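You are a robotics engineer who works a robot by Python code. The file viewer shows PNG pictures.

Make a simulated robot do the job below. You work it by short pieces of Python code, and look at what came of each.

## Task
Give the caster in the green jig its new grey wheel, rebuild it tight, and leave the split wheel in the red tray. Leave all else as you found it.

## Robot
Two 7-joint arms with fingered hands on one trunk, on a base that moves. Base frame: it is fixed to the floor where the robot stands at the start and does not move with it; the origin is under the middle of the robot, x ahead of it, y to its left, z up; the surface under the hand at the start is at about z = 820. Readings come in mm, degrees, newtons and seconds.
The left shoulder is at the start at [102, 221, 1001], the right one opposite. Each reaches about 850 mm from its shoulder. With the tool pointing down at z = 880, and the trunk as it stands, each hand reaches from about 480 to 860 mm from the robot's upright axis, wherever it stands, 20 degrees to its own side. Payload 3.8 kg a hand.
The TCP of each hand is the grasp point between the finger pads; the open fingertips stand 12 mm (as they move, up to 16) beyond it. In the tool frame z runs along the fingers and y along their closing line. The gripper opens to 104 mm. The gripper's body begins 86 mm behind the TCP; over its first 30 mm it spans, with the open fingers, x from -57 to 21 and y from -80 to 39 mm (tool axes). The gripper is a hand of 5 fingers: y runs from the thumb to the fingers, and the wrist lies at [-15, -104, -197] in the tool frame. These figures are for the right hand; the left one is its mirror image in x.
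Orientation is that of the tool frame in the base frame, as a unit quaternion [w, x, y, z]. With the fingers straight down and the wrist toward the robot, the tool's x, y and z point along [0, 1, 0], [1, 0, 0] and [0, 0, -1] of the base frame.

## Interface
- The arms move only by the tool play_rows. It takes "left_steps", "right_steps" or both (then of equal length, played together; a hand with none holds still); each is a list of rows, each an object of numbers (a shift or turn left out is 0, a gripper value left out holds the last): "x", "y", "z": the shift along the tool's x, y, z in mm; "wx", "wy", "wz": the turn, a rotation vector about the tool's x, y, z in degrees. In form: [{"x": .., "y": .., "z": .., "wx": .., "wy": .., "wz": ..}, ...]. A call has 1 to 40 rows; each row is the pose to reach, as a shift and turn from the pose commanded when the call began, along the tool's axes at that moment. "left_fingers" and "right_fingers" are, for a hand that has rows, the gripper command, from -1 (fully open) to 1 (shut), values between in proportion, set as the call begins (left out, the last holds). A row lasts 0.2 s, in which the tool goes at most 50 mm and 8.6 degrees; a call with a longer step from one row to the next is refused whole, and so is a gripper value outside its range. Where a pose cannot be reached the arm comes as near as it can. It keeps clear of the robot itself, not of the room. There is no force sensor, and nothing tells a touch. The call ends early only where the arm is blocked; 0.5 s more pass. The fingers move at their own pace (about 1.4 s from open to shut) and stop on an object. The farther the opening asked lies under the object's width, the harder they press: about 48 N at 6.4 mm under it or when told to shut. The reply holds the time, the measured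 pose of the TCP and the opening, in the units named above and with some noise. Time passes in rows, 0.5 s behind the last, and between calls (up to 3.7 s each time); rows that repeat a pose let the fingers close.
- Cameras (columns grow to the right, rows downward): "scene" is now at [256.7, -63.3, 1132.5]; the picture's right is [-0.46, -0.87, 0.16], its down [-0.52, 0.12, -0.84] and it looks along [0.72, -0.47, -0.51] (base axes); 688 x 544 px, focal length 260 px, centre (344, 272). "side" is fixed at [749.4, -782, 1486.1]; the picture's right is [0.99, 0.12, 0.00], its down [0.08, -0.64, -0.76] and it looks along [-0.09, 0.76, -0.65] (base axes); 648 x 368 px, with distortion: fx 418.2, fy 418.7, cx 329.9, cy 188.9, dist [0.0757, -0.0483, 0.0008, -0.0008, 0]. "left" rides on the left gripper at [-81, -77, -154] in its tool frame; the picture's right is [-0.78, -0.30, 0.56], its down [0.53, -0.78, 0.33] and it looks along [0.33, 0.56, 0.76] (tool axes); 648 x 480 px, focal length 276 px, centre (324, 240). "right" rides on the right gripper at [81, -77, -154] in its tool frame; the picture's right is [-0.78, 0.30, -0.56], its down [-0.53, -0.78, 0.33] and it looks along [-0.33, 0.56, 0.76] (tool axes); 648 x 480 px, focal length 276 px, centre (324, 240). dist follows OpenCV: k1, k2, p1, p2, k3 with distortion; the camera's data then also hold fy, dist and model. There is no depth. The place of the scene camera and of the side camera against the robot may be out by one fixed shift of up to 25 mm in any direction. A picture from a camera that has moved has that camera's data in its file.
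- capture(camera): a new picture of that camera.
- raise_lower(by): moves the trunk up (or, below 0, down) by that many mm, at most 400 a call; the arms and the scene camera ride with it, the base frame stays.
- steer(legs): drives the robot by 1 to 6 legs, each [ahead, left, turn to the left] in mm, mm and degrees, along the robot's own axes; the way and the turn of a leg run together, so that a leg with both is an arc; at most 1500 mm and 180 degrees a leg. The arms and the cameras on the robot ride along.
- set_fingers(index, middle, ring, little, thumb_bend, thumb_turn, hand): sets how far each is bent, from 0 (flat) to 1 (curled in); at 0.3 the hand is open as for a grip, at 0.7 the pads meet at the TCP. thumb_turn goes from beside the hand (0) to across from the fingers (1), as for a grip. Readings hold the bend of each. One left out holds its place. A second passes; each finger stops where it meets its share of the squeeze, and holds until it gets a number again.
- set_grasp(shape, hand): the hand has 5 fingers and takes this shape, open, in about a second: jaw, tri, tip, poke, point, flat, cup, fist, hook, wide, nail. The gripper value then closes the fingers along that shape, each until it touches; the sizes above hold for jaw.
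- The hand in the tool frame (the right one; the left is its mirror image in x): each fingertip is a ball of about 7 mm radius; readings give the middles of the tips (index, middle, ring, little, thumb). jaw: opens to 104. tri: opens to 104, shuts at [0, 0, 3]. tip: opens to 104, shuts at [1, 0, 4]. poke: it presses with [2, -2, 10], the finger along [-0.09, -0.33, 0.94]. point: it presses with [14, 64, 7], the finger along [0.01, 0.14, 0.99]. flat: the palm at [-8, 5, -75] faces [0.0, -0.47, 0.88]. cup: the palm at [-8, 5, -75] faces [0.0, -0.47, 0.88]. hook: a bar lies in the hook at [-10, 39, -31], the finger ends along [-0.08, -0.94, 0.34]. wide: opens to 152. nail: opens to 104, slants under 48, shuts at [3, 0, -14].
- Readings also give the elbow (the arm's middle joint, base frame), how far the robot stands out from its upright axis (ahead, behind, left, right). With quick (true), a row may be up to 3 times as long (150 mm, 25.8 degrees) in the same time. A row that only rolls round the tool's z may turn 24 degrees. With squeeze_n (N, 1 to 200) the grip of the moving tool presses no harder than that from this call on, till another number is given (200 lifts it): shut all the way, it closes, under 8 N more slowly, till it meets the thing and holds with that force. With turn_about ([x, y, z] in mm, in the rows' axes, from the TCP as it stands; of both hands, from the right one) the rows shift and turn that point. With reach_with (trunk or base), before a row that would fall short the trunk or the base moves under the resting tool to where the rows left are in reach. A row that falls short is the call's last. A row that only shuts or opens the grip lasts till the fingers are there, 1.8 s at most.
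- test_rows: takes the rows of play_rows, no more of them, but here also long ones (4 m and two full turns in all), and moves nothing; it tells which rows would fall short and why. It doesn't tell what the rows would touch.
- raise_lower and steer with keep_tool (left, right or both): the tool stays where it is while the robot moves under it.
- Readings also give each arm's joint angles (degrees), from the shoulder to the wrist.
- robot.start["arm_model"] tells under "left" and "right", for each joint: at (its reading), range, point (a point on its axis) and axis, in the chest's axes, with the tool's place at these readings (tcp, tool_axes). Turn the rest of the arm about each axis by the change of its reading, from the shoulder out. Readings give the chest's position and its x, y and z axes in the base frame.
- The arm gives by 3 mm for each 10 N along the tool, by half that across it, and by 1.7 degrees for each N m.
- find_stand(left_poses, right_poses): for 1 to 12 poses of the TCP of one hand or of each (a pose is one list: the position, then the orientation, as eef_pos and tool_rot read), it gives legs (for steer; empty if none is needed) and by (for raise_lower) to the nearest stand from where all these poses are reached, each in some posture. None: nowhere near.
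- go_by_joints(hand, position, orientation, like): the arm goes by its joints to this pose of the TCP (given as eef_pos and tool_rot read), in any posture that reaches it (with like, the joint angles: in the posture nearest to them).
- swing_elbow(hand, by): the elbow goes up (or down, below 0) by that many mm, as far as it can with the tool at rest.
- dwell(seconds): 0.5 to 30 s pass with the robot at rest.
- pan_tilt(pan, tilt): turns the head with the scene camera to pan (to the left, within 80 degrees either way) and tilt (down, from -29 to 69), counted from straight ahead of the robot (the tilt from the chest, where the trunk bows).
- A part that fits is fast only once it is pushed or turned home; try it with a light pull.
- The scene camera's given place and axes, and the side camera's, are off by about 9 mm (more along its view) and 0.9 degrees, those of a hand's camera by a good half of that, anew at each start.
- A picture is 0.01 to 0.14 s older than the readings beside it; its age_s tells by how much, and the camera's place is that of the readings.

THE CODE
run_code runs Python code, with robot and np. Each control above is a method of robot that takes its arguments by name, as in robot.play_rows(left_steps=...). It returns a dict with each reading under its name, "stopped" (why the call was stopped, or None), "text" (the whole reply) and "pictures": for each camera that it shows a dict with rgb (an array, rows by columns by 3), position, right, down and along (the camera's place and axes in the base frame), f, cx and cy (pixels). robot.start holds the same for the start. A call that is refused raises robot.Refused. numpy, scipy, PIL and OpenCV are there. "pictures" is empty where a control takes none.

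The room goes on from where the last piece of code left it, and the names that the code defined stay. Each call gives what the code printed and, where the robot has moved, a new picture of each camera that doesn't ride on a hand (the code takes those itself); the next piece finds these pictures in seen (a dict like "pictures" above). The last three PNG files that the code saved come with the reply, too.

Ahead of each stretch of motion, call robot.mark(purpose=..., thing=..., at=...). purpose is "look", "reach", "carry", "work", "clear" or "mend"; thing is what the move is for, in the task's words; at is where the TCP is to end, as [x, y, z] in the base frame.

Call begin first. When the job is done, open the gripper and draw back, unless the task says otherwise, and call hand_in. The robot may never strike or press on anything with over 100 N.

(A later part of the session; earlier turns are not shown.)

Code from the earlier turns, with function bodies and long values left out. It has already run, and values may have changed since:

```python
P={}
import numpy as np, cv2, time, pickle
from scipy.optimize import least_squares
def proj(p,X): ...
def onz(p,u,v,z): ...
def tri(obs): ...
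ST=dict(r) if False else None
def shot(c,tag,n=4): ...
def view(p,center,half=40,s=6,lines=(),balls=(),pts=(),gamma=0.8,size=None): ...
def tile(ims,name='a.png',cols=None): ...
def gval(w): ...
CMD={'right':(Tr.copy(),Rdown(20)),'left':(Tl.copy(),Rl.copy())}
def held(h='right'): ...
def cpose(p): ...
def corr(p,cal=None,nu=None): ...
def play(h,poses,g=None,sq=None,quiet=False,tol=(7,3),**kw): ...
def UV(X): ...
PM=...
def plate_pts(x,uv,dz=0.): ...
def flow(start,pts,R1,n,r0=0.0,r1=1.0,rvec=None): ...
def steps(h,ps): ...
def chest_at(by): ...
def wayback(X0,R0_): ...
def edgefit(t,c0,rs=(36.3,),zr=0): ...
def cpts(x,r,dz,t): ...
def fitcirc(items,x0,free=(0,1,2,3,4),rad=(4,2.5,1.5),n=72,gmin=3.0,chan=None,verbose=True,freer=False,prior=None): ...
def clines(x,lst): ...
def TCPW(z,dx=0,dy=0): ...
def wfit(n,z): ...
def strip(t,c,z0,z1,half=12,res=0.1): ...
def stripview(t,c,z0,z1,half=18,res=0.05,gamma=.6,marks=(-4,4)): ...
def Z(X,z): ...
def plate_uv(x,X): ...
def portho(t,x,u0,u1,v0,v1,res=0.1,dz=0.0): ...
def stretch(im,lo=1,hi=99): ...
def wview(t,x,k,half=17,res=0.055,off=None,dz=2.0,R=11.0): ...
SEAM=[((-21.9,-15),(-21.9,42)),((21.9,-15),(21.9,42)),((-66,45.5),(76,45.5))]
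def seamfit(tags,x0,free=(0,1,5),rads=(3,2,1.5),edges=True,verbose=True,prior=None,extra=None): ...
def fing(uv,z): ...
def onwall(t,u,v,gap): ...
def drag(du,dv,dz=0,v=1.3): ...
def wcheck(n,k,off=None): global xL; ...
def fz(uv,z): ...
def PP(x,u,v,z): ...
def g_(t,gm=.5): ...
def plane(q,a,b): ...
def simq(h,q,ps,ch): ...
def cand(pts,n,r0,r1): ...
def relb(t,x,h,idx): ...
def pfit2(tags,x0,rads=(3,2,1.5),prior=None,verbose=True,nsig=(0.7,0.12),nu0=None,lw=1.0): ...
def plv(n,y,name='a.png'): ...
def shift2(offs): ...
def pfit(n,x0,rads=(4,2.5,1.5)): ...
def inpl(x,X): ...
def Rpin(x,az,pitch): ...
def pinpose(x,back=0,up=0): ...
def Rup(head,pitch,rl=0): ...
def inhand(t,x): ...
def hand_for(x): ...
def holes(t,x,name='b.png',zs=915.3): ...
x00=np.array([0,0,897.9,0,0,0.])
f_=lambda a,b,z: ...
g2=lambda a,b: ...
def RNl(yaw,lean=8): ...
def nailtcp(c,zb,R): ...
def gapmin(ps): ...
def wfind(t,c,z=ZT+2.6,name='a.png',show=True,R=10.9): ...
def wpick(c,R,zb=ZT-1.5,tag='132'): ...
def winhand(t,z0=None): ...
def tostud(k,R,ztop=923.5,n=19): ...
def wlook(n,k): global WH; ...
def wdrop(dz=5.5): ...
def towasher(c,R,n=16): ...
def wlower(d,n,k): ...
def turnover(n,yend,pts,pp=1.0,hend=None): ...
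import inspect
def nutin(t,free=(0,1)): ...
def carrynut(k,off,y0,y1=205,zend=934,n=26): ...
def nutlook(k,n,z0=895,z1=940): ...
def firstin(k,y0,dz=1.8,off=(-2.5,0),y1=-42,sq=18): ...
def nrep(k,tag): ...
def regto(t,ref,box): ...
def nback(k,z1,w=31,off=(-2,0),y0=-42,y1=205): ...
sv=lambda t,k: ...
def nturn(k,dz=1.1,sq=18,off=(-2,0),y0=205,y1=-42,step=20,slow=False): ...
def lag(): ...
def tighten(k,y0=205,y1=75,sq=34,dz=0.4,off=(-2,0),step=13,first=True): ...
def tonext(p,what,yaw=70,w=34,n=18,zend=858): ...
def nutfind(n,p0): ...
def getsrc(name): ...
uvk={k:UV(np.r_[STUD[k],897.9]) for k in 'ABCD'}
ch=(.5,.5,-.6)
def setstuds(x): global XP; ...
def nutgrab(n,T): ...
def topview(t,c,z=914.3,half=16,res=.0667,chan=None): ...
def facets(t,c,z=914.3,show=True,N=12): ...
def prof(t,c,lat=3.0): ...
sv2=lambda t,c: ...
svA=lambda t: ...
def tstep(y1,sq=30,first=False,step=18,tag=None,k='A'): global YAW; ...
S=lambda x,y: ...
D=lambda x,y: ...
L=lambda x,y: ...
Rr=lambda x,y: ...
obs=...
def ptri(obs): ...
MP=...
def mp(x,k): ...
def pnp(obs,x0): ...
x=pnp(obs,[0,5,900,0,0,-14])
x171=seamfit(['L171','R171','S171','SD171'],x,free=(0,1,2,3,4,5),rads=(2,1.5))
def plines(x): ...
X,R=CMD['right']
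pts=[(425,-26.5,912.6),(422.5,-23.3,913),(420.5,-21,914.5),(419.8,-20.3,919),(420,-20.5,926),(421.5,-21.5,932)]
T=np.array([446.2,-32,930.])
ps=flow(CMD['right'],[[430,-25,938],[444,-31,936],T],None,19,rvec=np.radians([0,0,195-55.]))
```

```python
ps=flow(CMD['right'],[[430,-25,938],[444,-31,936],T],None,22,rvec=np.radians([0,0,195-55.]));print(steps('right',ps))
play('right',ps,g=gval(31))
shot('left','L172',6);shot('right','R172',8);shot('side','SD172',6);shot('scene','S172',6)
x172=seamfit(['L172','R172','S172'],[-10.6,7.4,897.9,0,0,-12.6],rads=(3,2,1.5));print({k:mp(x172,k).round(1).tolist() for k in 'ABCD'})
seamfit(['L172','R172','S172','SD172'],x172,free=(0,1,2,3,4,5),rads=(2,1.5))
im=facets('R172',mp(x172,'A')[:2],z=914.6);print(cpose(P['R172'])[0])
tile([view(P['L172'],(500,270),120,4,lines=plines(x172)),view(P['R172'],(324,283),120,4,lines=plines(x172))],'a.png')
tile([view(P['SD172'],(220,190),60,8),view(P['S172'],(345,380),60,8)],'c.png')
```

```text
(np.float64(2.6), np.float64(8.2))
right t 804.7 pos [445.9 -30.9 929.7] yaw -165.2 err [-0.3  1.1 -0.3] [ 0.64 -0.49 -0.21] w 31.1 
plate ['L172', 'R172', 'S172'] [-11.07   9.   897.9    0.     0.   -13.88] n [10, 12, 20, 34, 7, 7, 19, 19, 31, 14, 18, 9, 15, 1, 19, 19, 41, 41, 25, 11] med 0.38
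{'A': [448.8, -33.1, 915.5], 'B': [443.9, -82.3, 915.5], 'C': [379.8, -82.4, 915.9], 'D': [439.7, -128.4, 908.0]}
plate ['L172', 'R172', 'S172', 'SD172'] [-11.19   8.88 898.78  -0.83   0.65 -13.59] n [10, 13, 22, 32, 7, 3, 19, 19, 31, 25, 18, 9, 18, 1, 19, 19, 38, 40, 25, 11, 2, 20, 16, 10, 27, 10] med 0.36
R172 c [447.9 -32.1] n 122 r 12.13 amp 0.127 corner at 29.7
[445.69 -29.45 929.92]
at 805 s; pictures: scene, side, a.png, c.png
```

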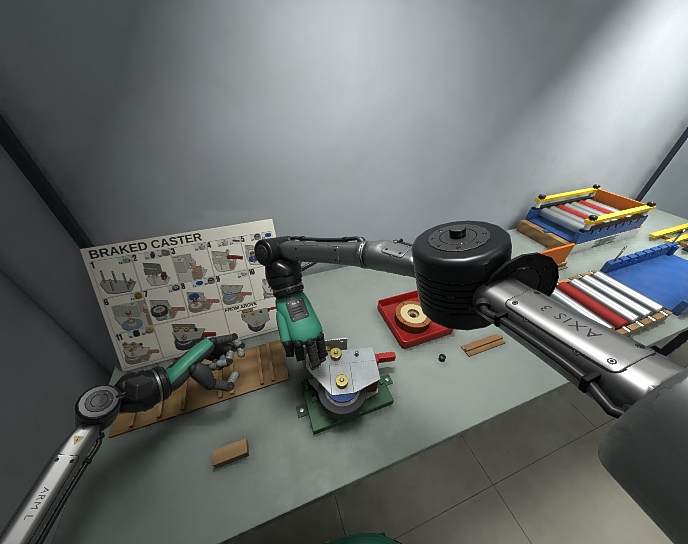

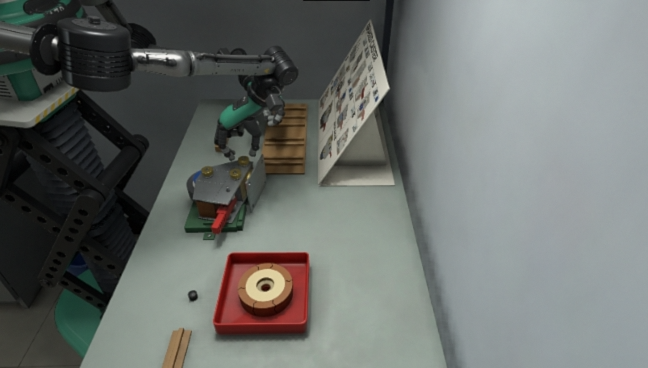

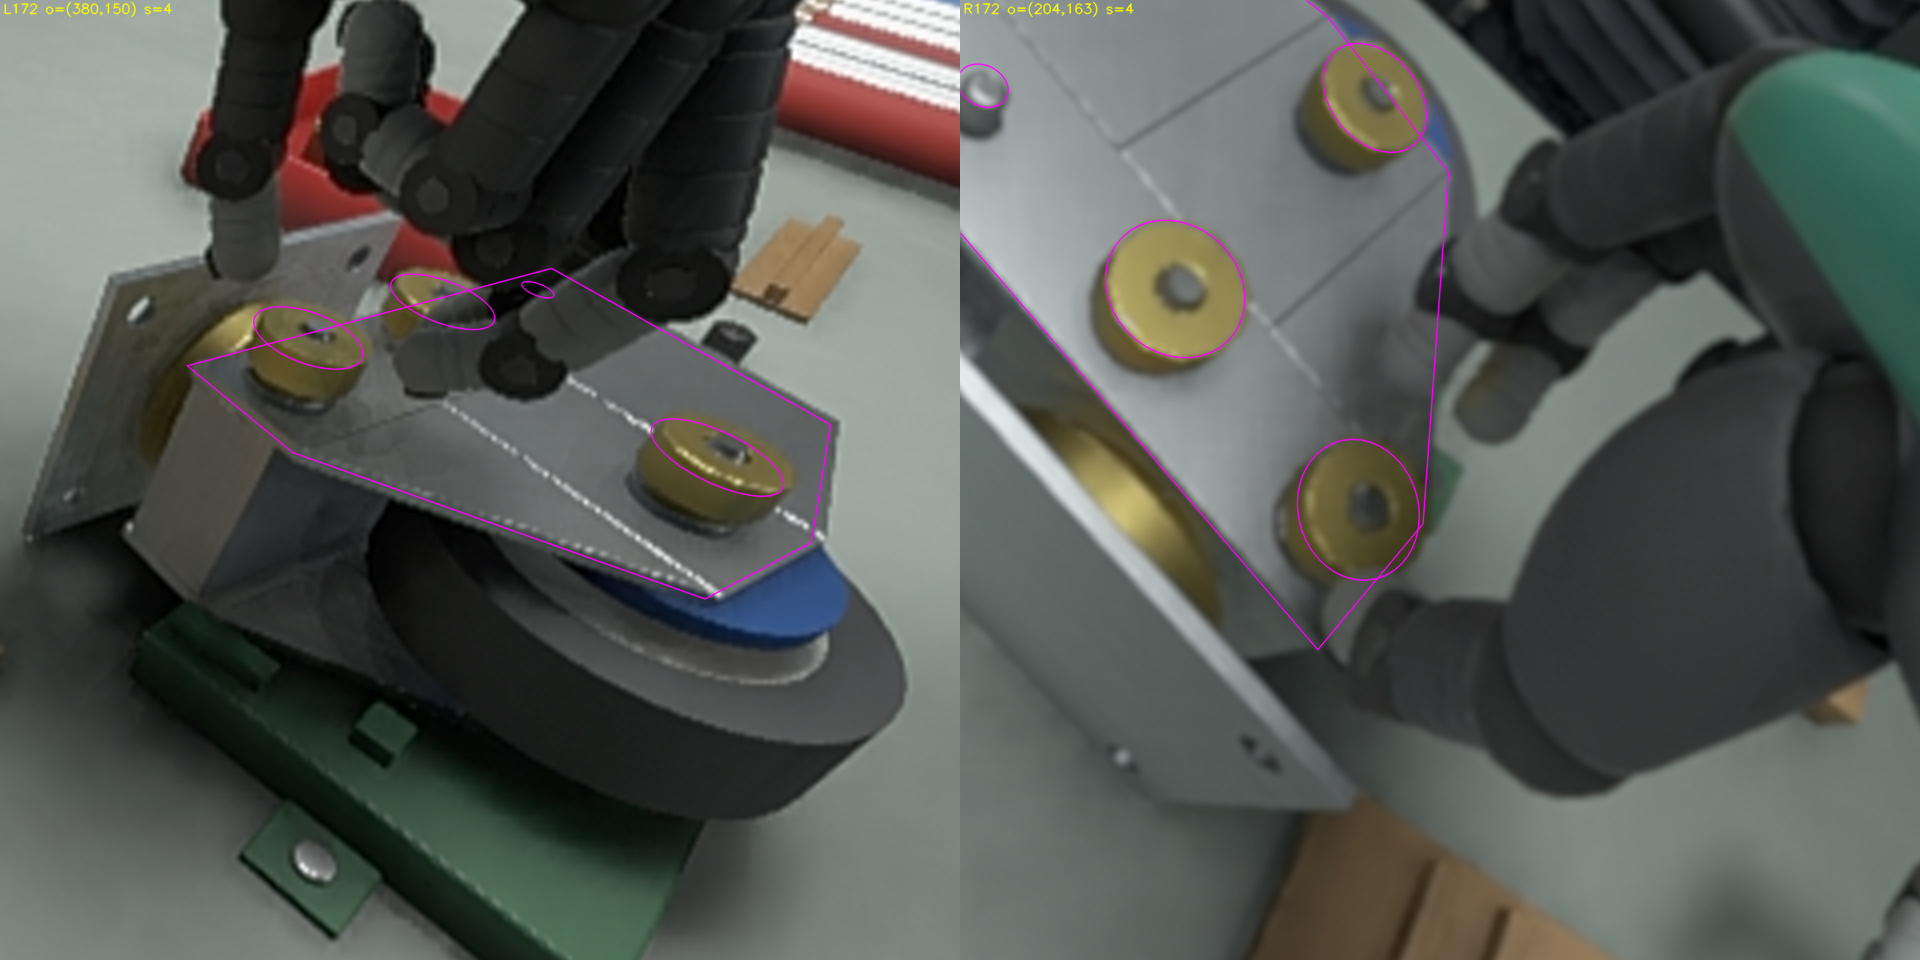

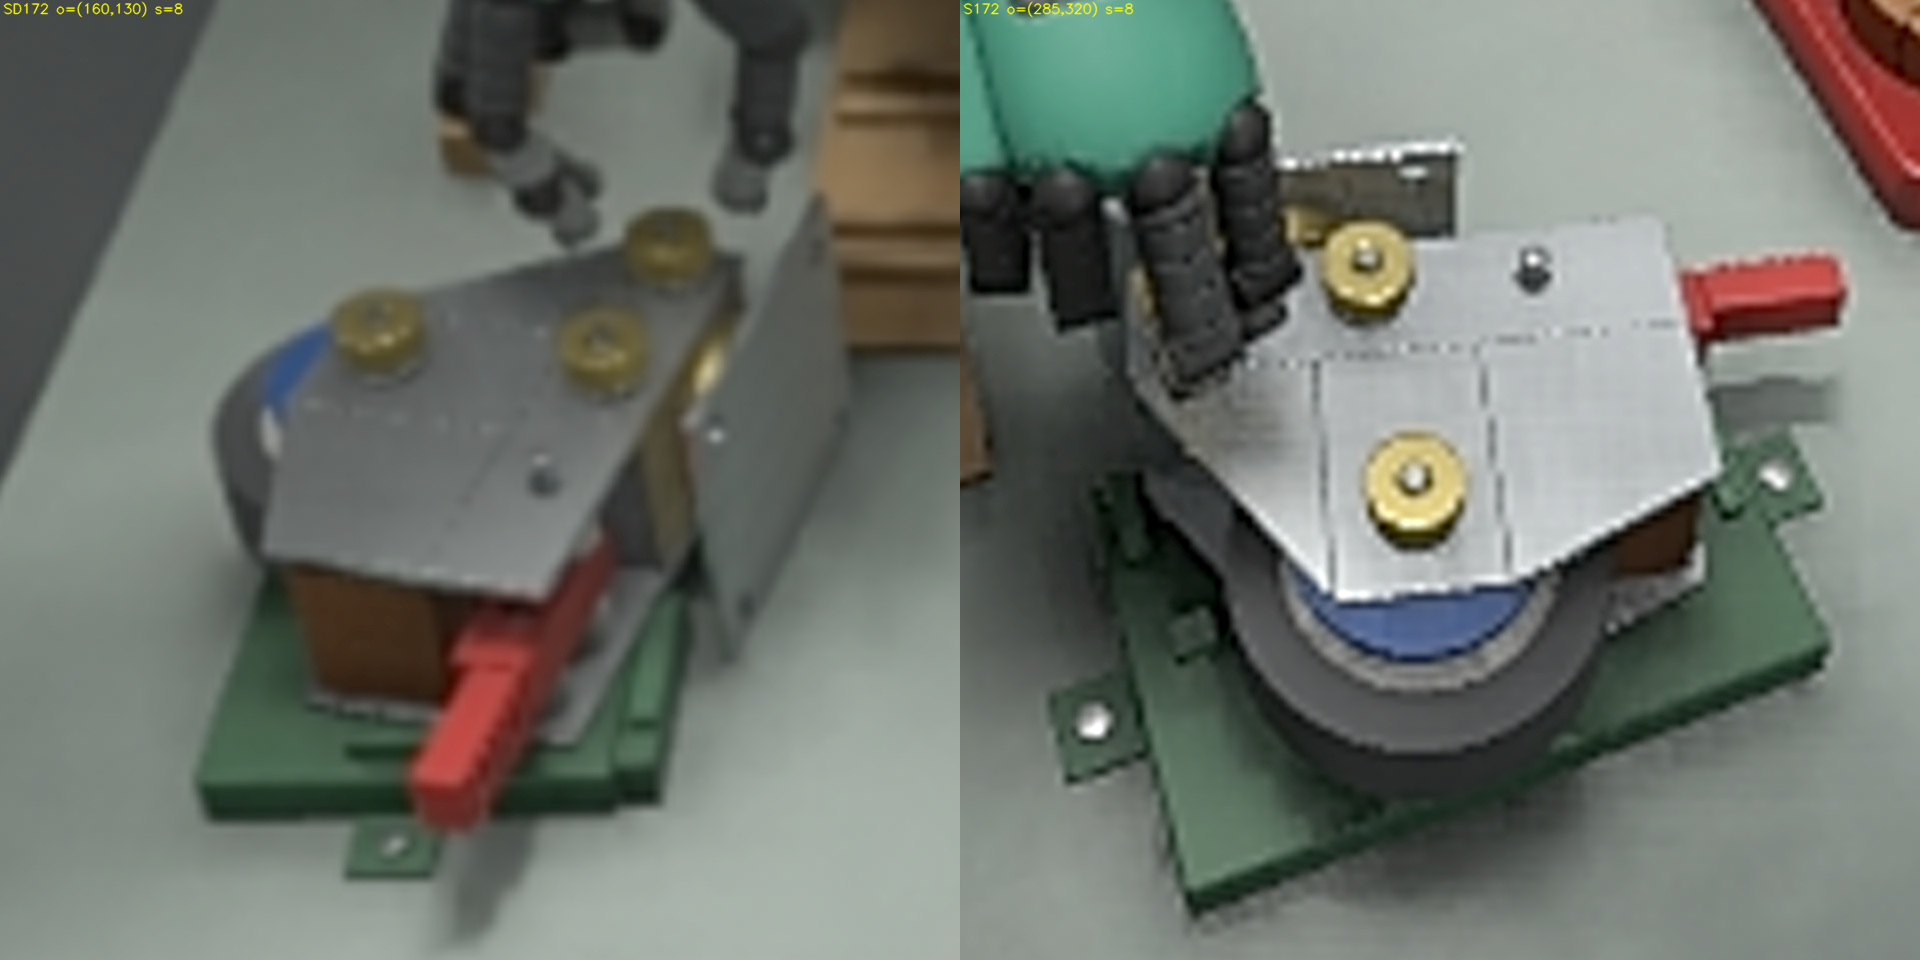

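```python
play('right',flow(CMD['right'],[[448.3,-33.8,923],[448.3,-33.8,913]],None,6))
def nutrel(n,c,z=914.4):
    p=shot('right','R'+n,6);x=fitcirc([('R'+n,3.4,0,-1),('R'+n,12.2,0,1)],[*c,z,0,0],free=(0,1),chan=ch,rad=(5,3,2,1.5));cp=cpose(p)
    nt=cp[1].T@(x[:3]-cp[0]);print('nut in tool',nt,'cam tcp',cp[0]);return nt,x
nt,x=nutrel('173',(447.9,-32.1))
if np.abs(nt[:2]).max()<1.8:
    play('right',[CMD['right']]*3,g=1,sq=18);held();nt,x=nutrel('174',x[:2]);print(np.array(ST['right_fingertips'])[[0,1,4]].tolist())
tile([view(P['R173'],(324,283),50,8,gamma=.6)]+([view(P['R174'],(324,283),50,8,gamma=.6)] if 'R174' in P else []),'a.png')
```

```text
right t 806.3 pos [446.9 -33.9 913.5] yaw -165.3 err [-1.4 -0.1  0.5] [ 0.45 -0.35 -0.3 ] w 31.1 
circ [447.29 -34.   914.4    0.     0.     0.  ] n [35, 42] med res 0.51
nut in tool [ 0.15 -0.22 -1.12] cam tcp [447.04 -33.91 913.28]
right t 807.8 pos [447.1 -34.  913.3] yaw -165.5 err [-1.2 -0.2  0.3] [ 0.45 -0.35 -0.46] w 15.5 
circle [447.31 -33.55] r 16.71 in tool [-0.36 -0.29] z [908.94 909.04 910.73]
circ [447.37 -33.86 914.4    0.     0.     0.  ] n [34, 42] med res 0.43
nut in tool [-0.14 -0.26 -1.2 ] cam tcp [447.16 -34.05 913.19]
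[[9.9, 12.9, 4.2], [-8.5, 14.3, 4.2], [0.0, -17.0, 2.7]]
at 808 s; pictures: scene, side, a.png
```

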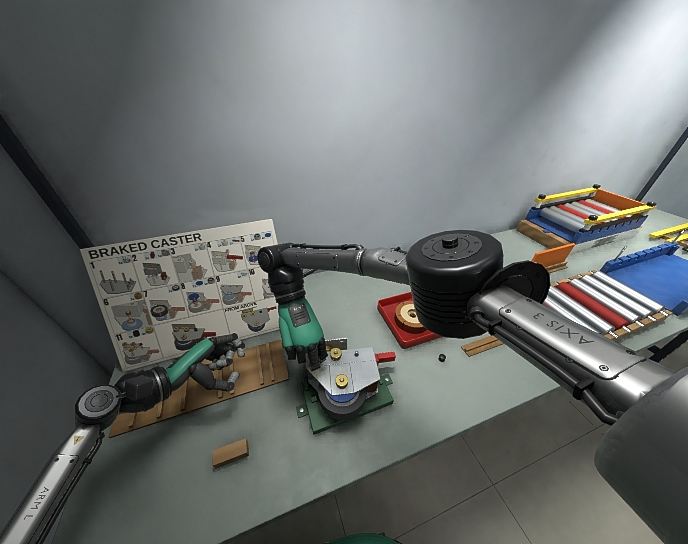

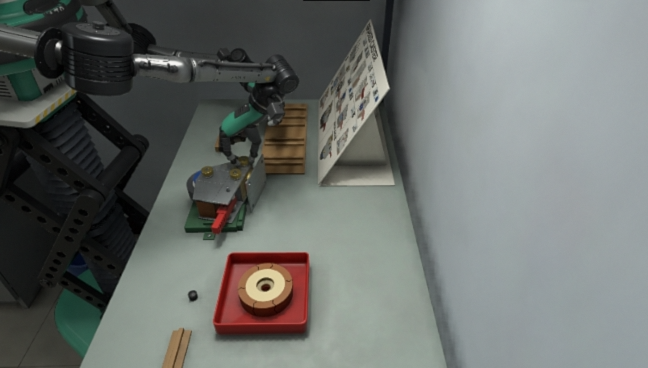

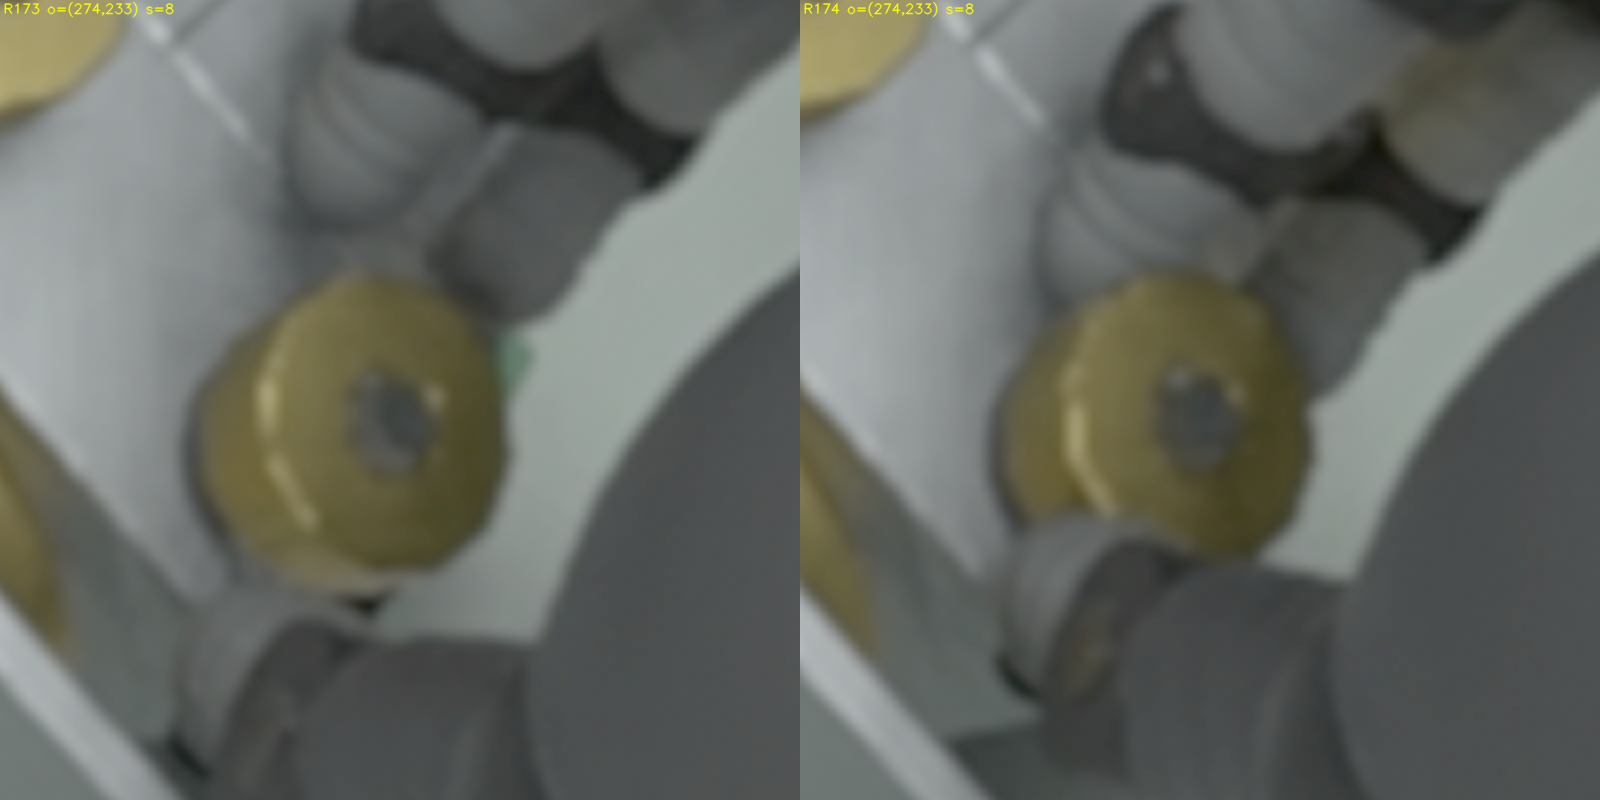

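```python
robot.mark(purpose='mend',thing='caster: swing it back against the stops of its jig',at=[428.5,-30.6,913])
play('right',flow(CMD['right'],[[439,-31.6,913],[429.5,-30.6,913]],205,12),sq=20)
def lookall(n,x0,full=True):
    shot('left','L'+n,6);shot('right','R'+n,6);shot('side','SD'+n,6);shot('scene','S'+n,6)
    best=None
    for xi in x0:
        x=seamfit(['L'+n,'R'+n,'S'+n],xi,rads=(4,3,2,1.5));print({k:mp(x,k)[:2].round(1).tolist() for k in 'ABCD'})
    if full:seamfit(['L'+n,'R'+n,'S'+n,'SD'+n],x,free=(0,1,2,3,4,5),rads=(2,1.5))
    tile([view(P['L'+n],(500,270),120,4,lines=plines(x)),view(P['R'+n],(324,283),120,4,lines=plines(x))],'a.png')
    tile([view(P['SD'+n],(220,190),60,8),view(P['S'+n],(345,380),60,8,lines=plines(x))],'c.png');return x
x175=lookall('175',[[-4,3,897.9,0,0,-4],[-1,1,897.9,0,0,-1.5]]);held();print(np.array(ST['right_fingertips'])[[0,1,4]].tolist())
```

```text
right t 810.5 pos [435.6 -32.2 913.5] yaw -155.3 err [ 6.1 -1.6  0.5] [ 0.52 -0.47 -0.35] w 13.0 
plate ['L175', 'R175', 'S175'] [ -7.71   2.62 897.9    0.     0.    -7.78] n [15, 11, 13, 24, 11, 9, 17, 19, 23, 25, 20, 7, 5, 1, 18, 19, 39, 41, 25, 8] med 0.40
{'A': [437.4, -30.3], 'B': [437.7, -79.7], 'C': [374.0, -86.7], 'D': [438.4, -126.0]}
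plate ['L175', 'R175', 'S175'] [ -7.75   2.44 897.9    0.     0.    -7.59] n [16, 10, 9, 23, 9, 3, 17, 19, 19, 24, 20, 7, 6, 1, 18, 19, 39, 41, 25, 8] med 0.37
{'A': [437.0, -30.1], 'B': [437.5, -79.5], 'C': [373.8, -86.6], 'D': [438.4, -125.8]}
plate ['L175', 'R175', 'S175', 'SD175'] [ -7.74   3.36 898.72  -1.16   0.86  -8.39] n [7, 9, 12, 29, 8, 5, 17, 19, 28, 25, 20, 7, 6, 19, 19, 40, 38, 25, 7, 3, 3, 28, 17, 10, 20, 10] med 0.35
circle [438.6  -29.35] r 17.32 in tool [-1.32 -3.88] z [909.94 910.72 910.42]
[[8.9, 10.1, 3.4], [-10.0, 11.1, 2.7], [1.9, -20.9, 3.3]]
at 810 s; pictures: scene, side, a.png, c.png
```

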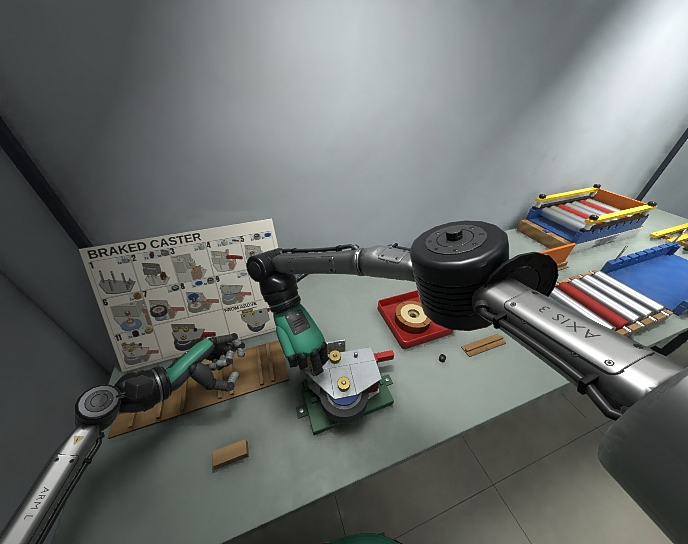

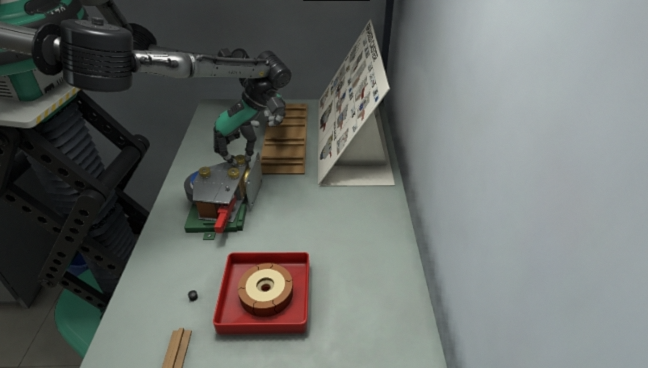

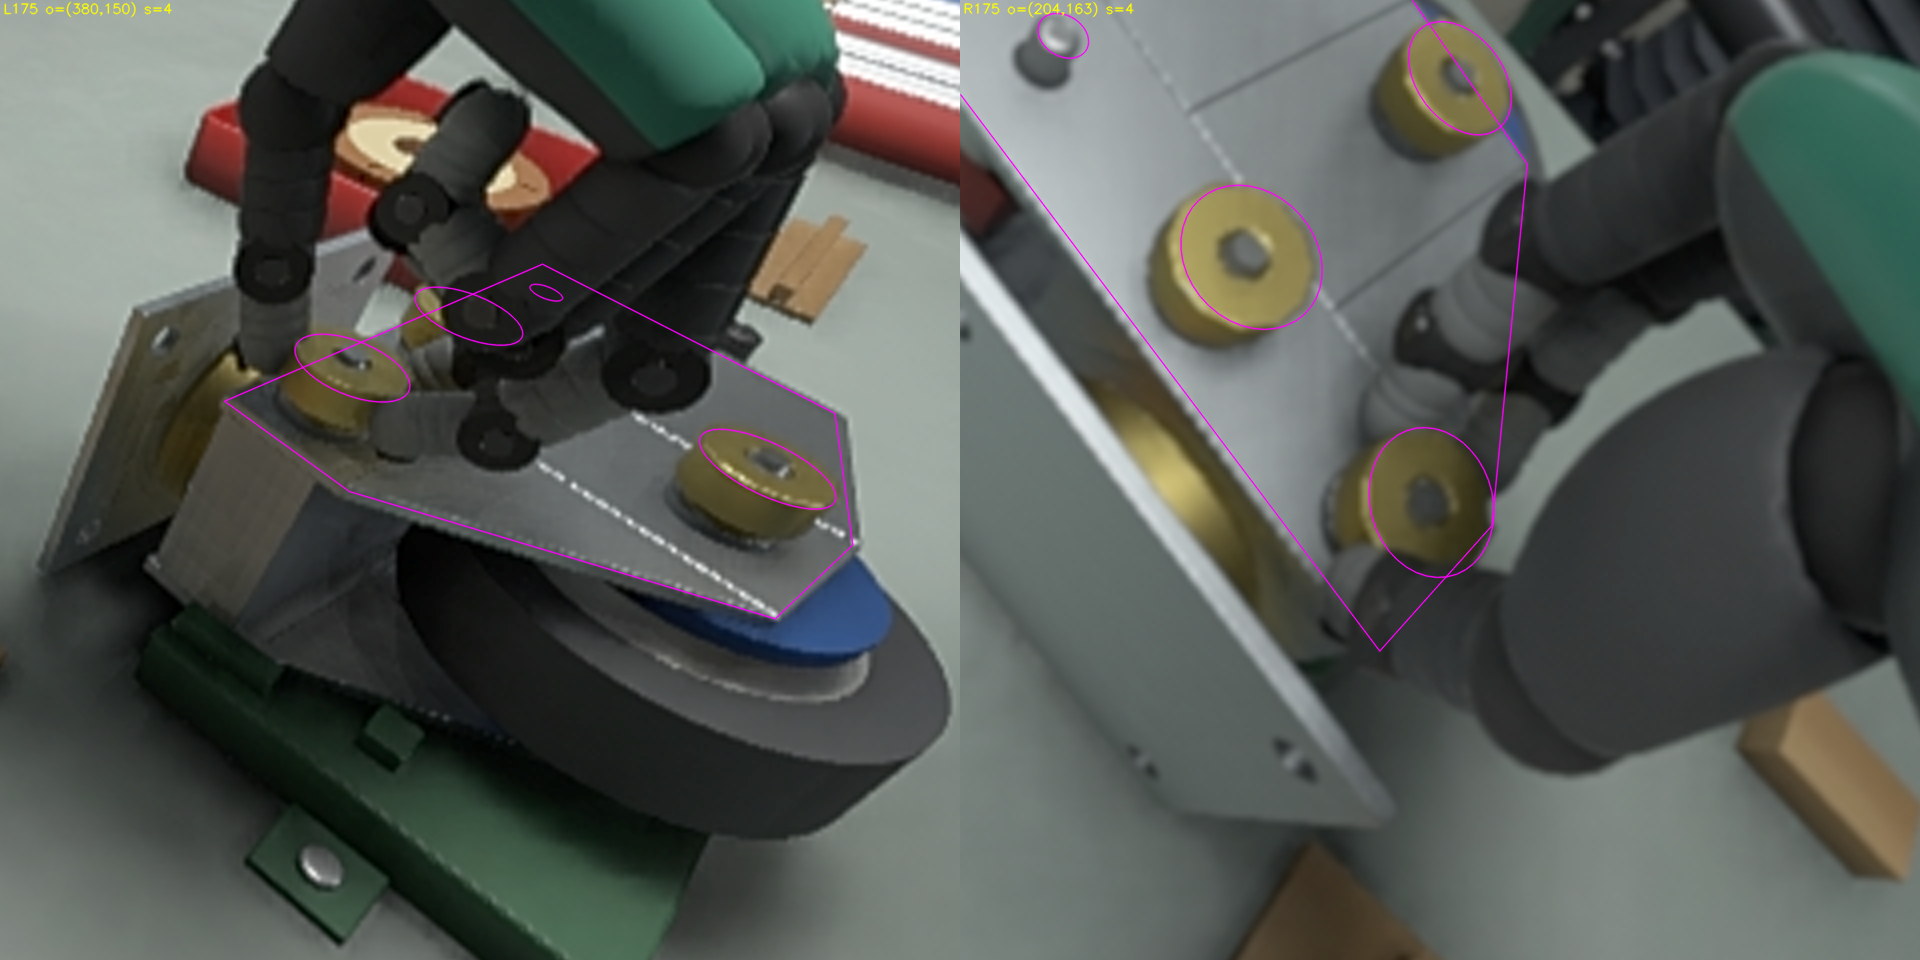

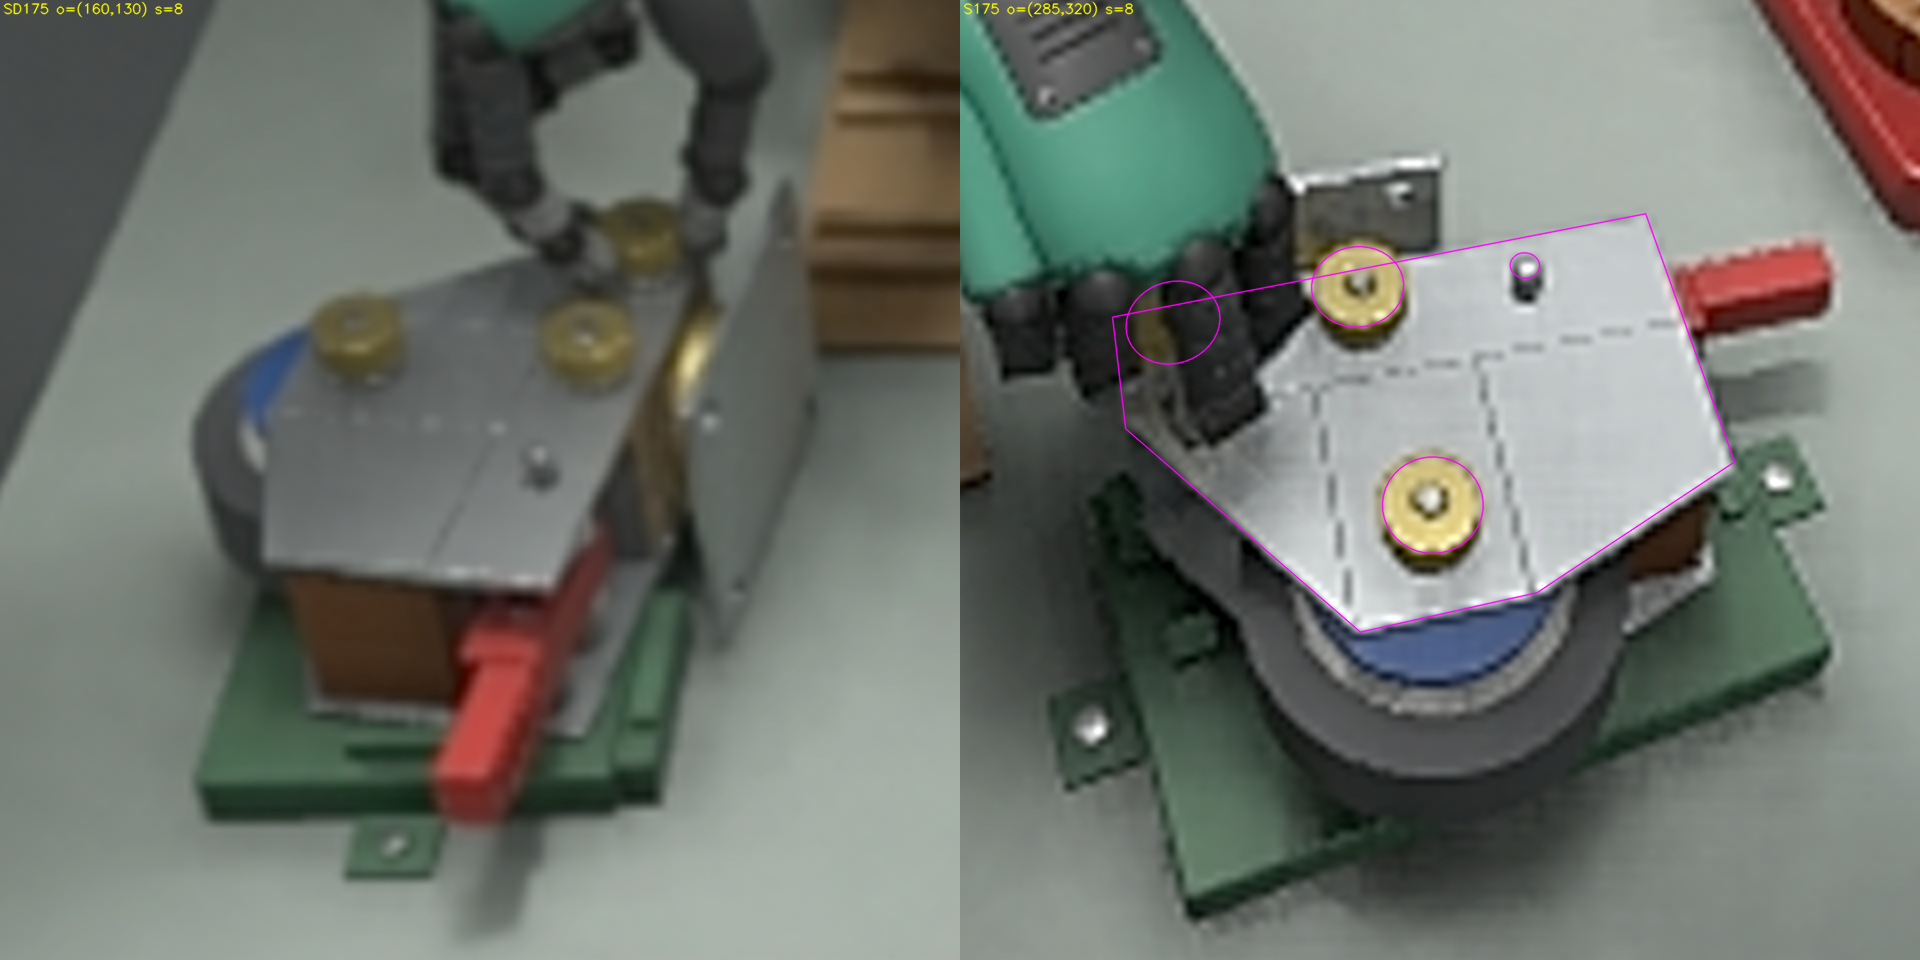

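```python
def ortho(t,z,ur=(-100,100),vr=(-60,120),res=0.25,gamma=.5,x=None):
    q=corr(P[t]);us=np.arange(*ur,res);vs=np.arange(vr[1],vr[0],-res);U,V=np.meshgrid(us,vs)
    pts=plate_pts(np.array([0,0,z,0,0,0.]),np.c_[U.ravel(),V.ravel()]);uv=(proj(q,pts)-.5).astype(np.float32).reshape(*U.shape,2)
    o=cv2.remap(P[t]['rgb'],uv[...,0],uv[...,1],cv2.INTER_CUBIC);o=np.ascontiguousarray((255*(o/255.)**gamma).astype(np.uint8))
    px=lambda u,v:(int((u-ur[0])/res),int((vr[1]-v)/res))
    for u in range(-100,101,20):cv2.putText(o,str(u),(px(u,0)[0]-8,12),0,.4,(255,255,0),1);cv2.line(o,(px(u,0)[0],14),(px(u,0)[0],22),(255,255,0),1)
    for v in range(-60,121,20):cv2.putText(o,str(v),(10,px(0,v)[1]+4),0,.4,(255,255,0),1);cv2.line(o,(0,px(0,v)[1]),(8,px(0,v)[1]),(255,255,0),1)
    for xx,col in((x00,(0,255,255)),(x,(255,0,255))):
        if xx is None:continue
        pp=np.array([px(*UV(plate_pts(xx,np.array(PM[k]))[0])[:2]) for k in('FL','FR','NR','N1','N2','PL')],np.int32);cv2.polylines(o,[pp],True,col,1)
    cv2.putText(o,t+' z=%g'%z,(40,36),0,.5,(255,255,0),1);return o
# height of the jig's front-left block from two views
print(UV(ptri([('S172',285+(1195-960)/8,320+630/8),('L172',380+386/4,150+722/4),('R171',224+(846-800)/4,183+498/4)])))
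tile([ortho('L175',838,x=x175),ortho('S175',838,x=x175),ortho('SD175',838,x=x175),ortho('R171',838,x=x171)],'a.png',cols=2)
```

```text
[-68.    24.89 846.67]
at 810 s; pictures: a.png
```

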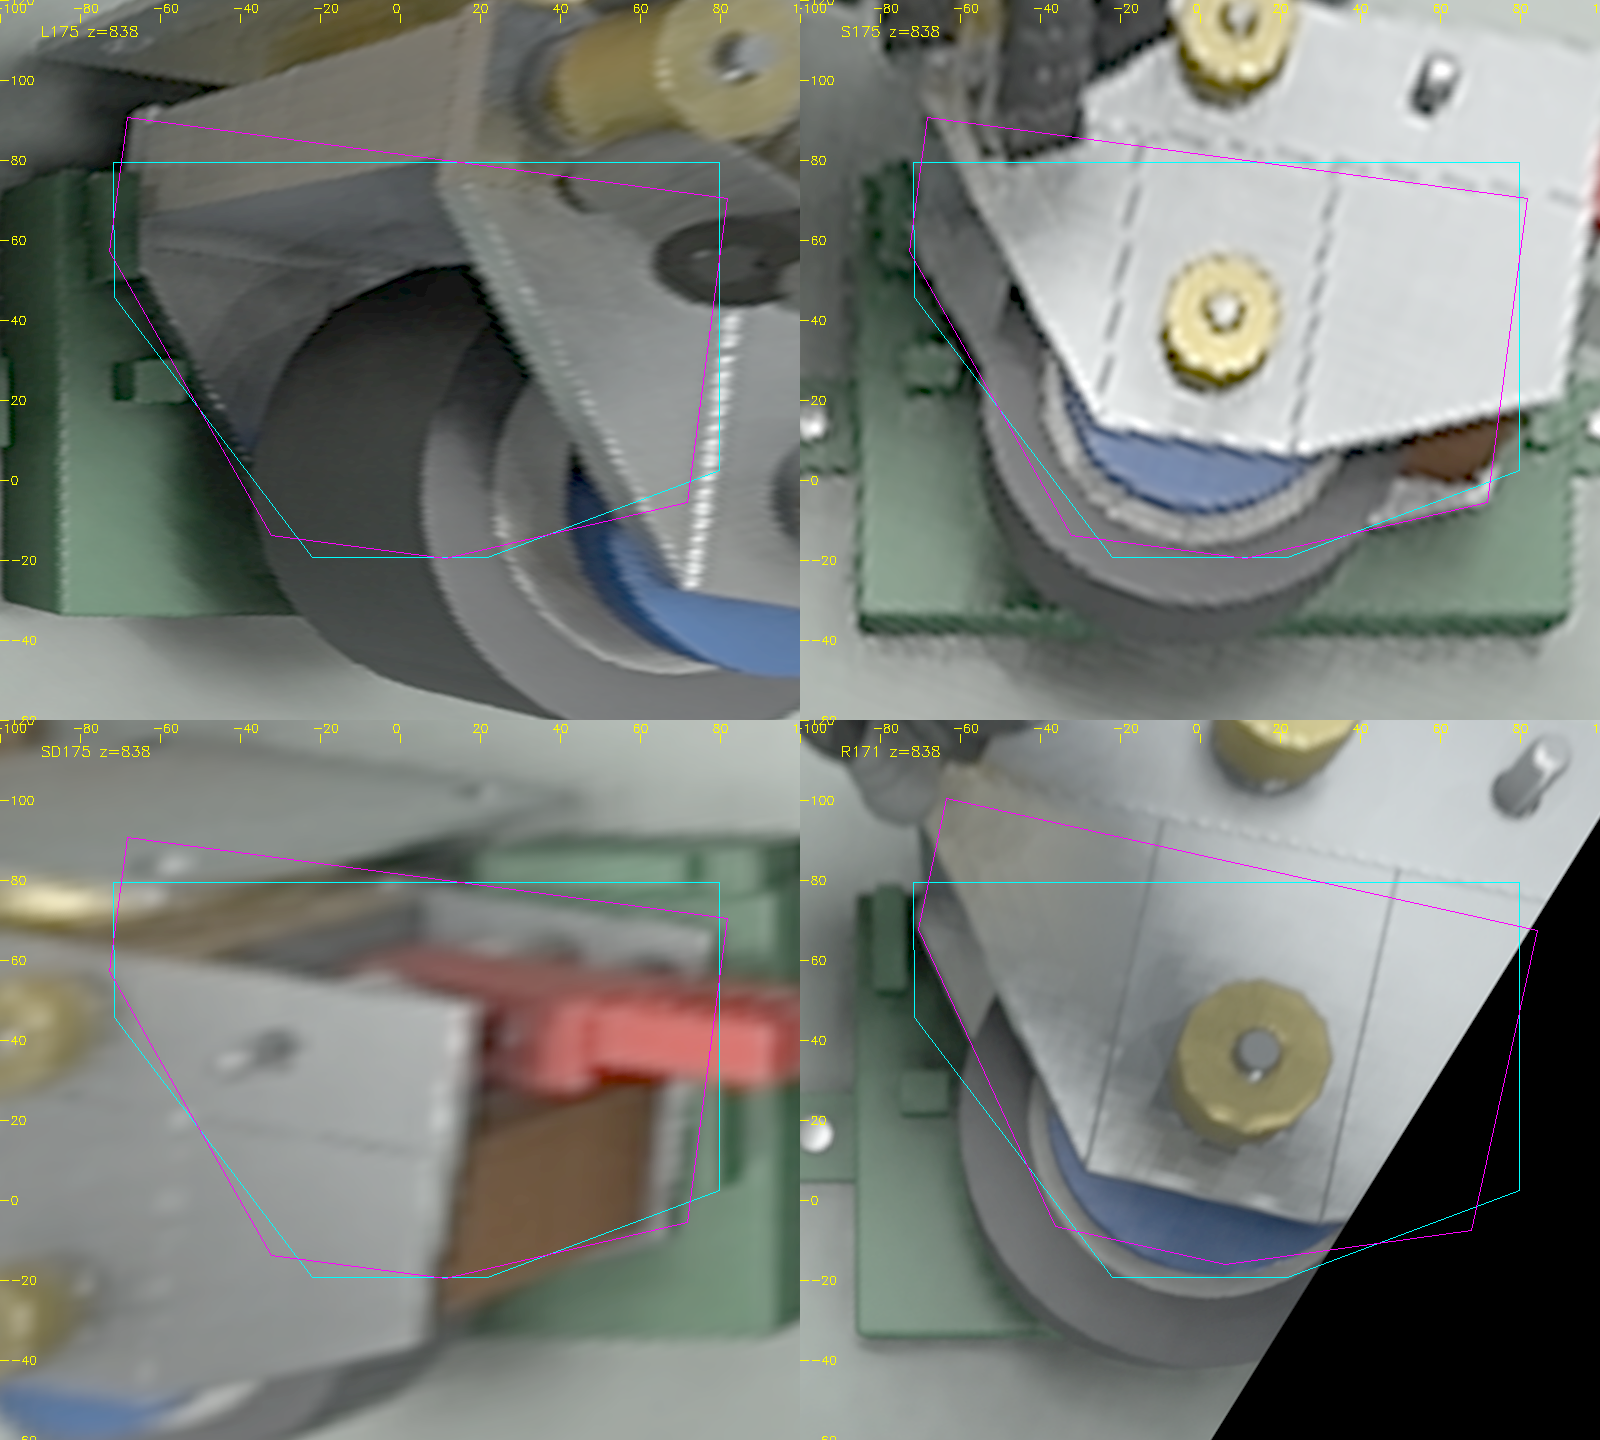

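```python
play('right',flow(CMD['right'],[[421.5,-31.8,913]],205,8),tol=(12,3))
x176=lookall('176',[[-5,1,897.9,0,0,-4.5],[-2.5,0,897.9,0,0,-2.5]]);held();print(np.array(ST['right_fingertips'])[[0,1,4]].tolist())
```

```text
right t 812.2 pos [430.1 -32.3 913.8] yaw -155.5 err [ 8.6 -0.5  0.8] [ 0.69 -0.84 -0.5 ] w 12.7 
plate ['L176', 'R176', 'S176'] [ -8.93   2.64 897.9    0.     0.    -8.95] n [13, 9, 10, 32, 9, 10, 19, 19, 31, 25, 19, 3, 3, 19, 19, 40, 42, 25, 3] med 0.42
{'A': [438.3, -30.4], 'B': [437.7, -79.8], 'C': [373.8, -85.4], 'D': [437.5, -126.1]}
plate ['L176', 'R176', 'S176'] [ -8.91   2.63 897.9    0.     0.    -8.94] n [13, 10, 10, 31, 9, 13, 19, 19, 31, 25, 19, 4, 5, 19, 19, 40, 40, 25, 2] med 0.43
{'A': [438.3, -30.4], 'B': [437.6, -79.8], 'C': [373.8, -85.5], 'D': [437.4, -126.1]}
plate ['L176', 'R176', 'S176', 'SD176'] [ -8.94   2.81 899.7   -1.65   0.58  -9.15] n [1, 6, 8, 31, 10, 20, 18, 19, 31, 24, 20, 8, 4, 19, 19, 41, 39, 25, 4, 5, 25, 16, 10, 22, 11] med 0.30
circle [437.09 -27.55] r 17.75 in tool [-1.37 -8.26] z [910.04 912.61 910.04]
[[8.3, 6.6, 3.6], [-9.5, 7.5, 1.1], [4.2, -25.1, 4.2]]
at 812 s; pictures: scene, side, a.png, c.png
```

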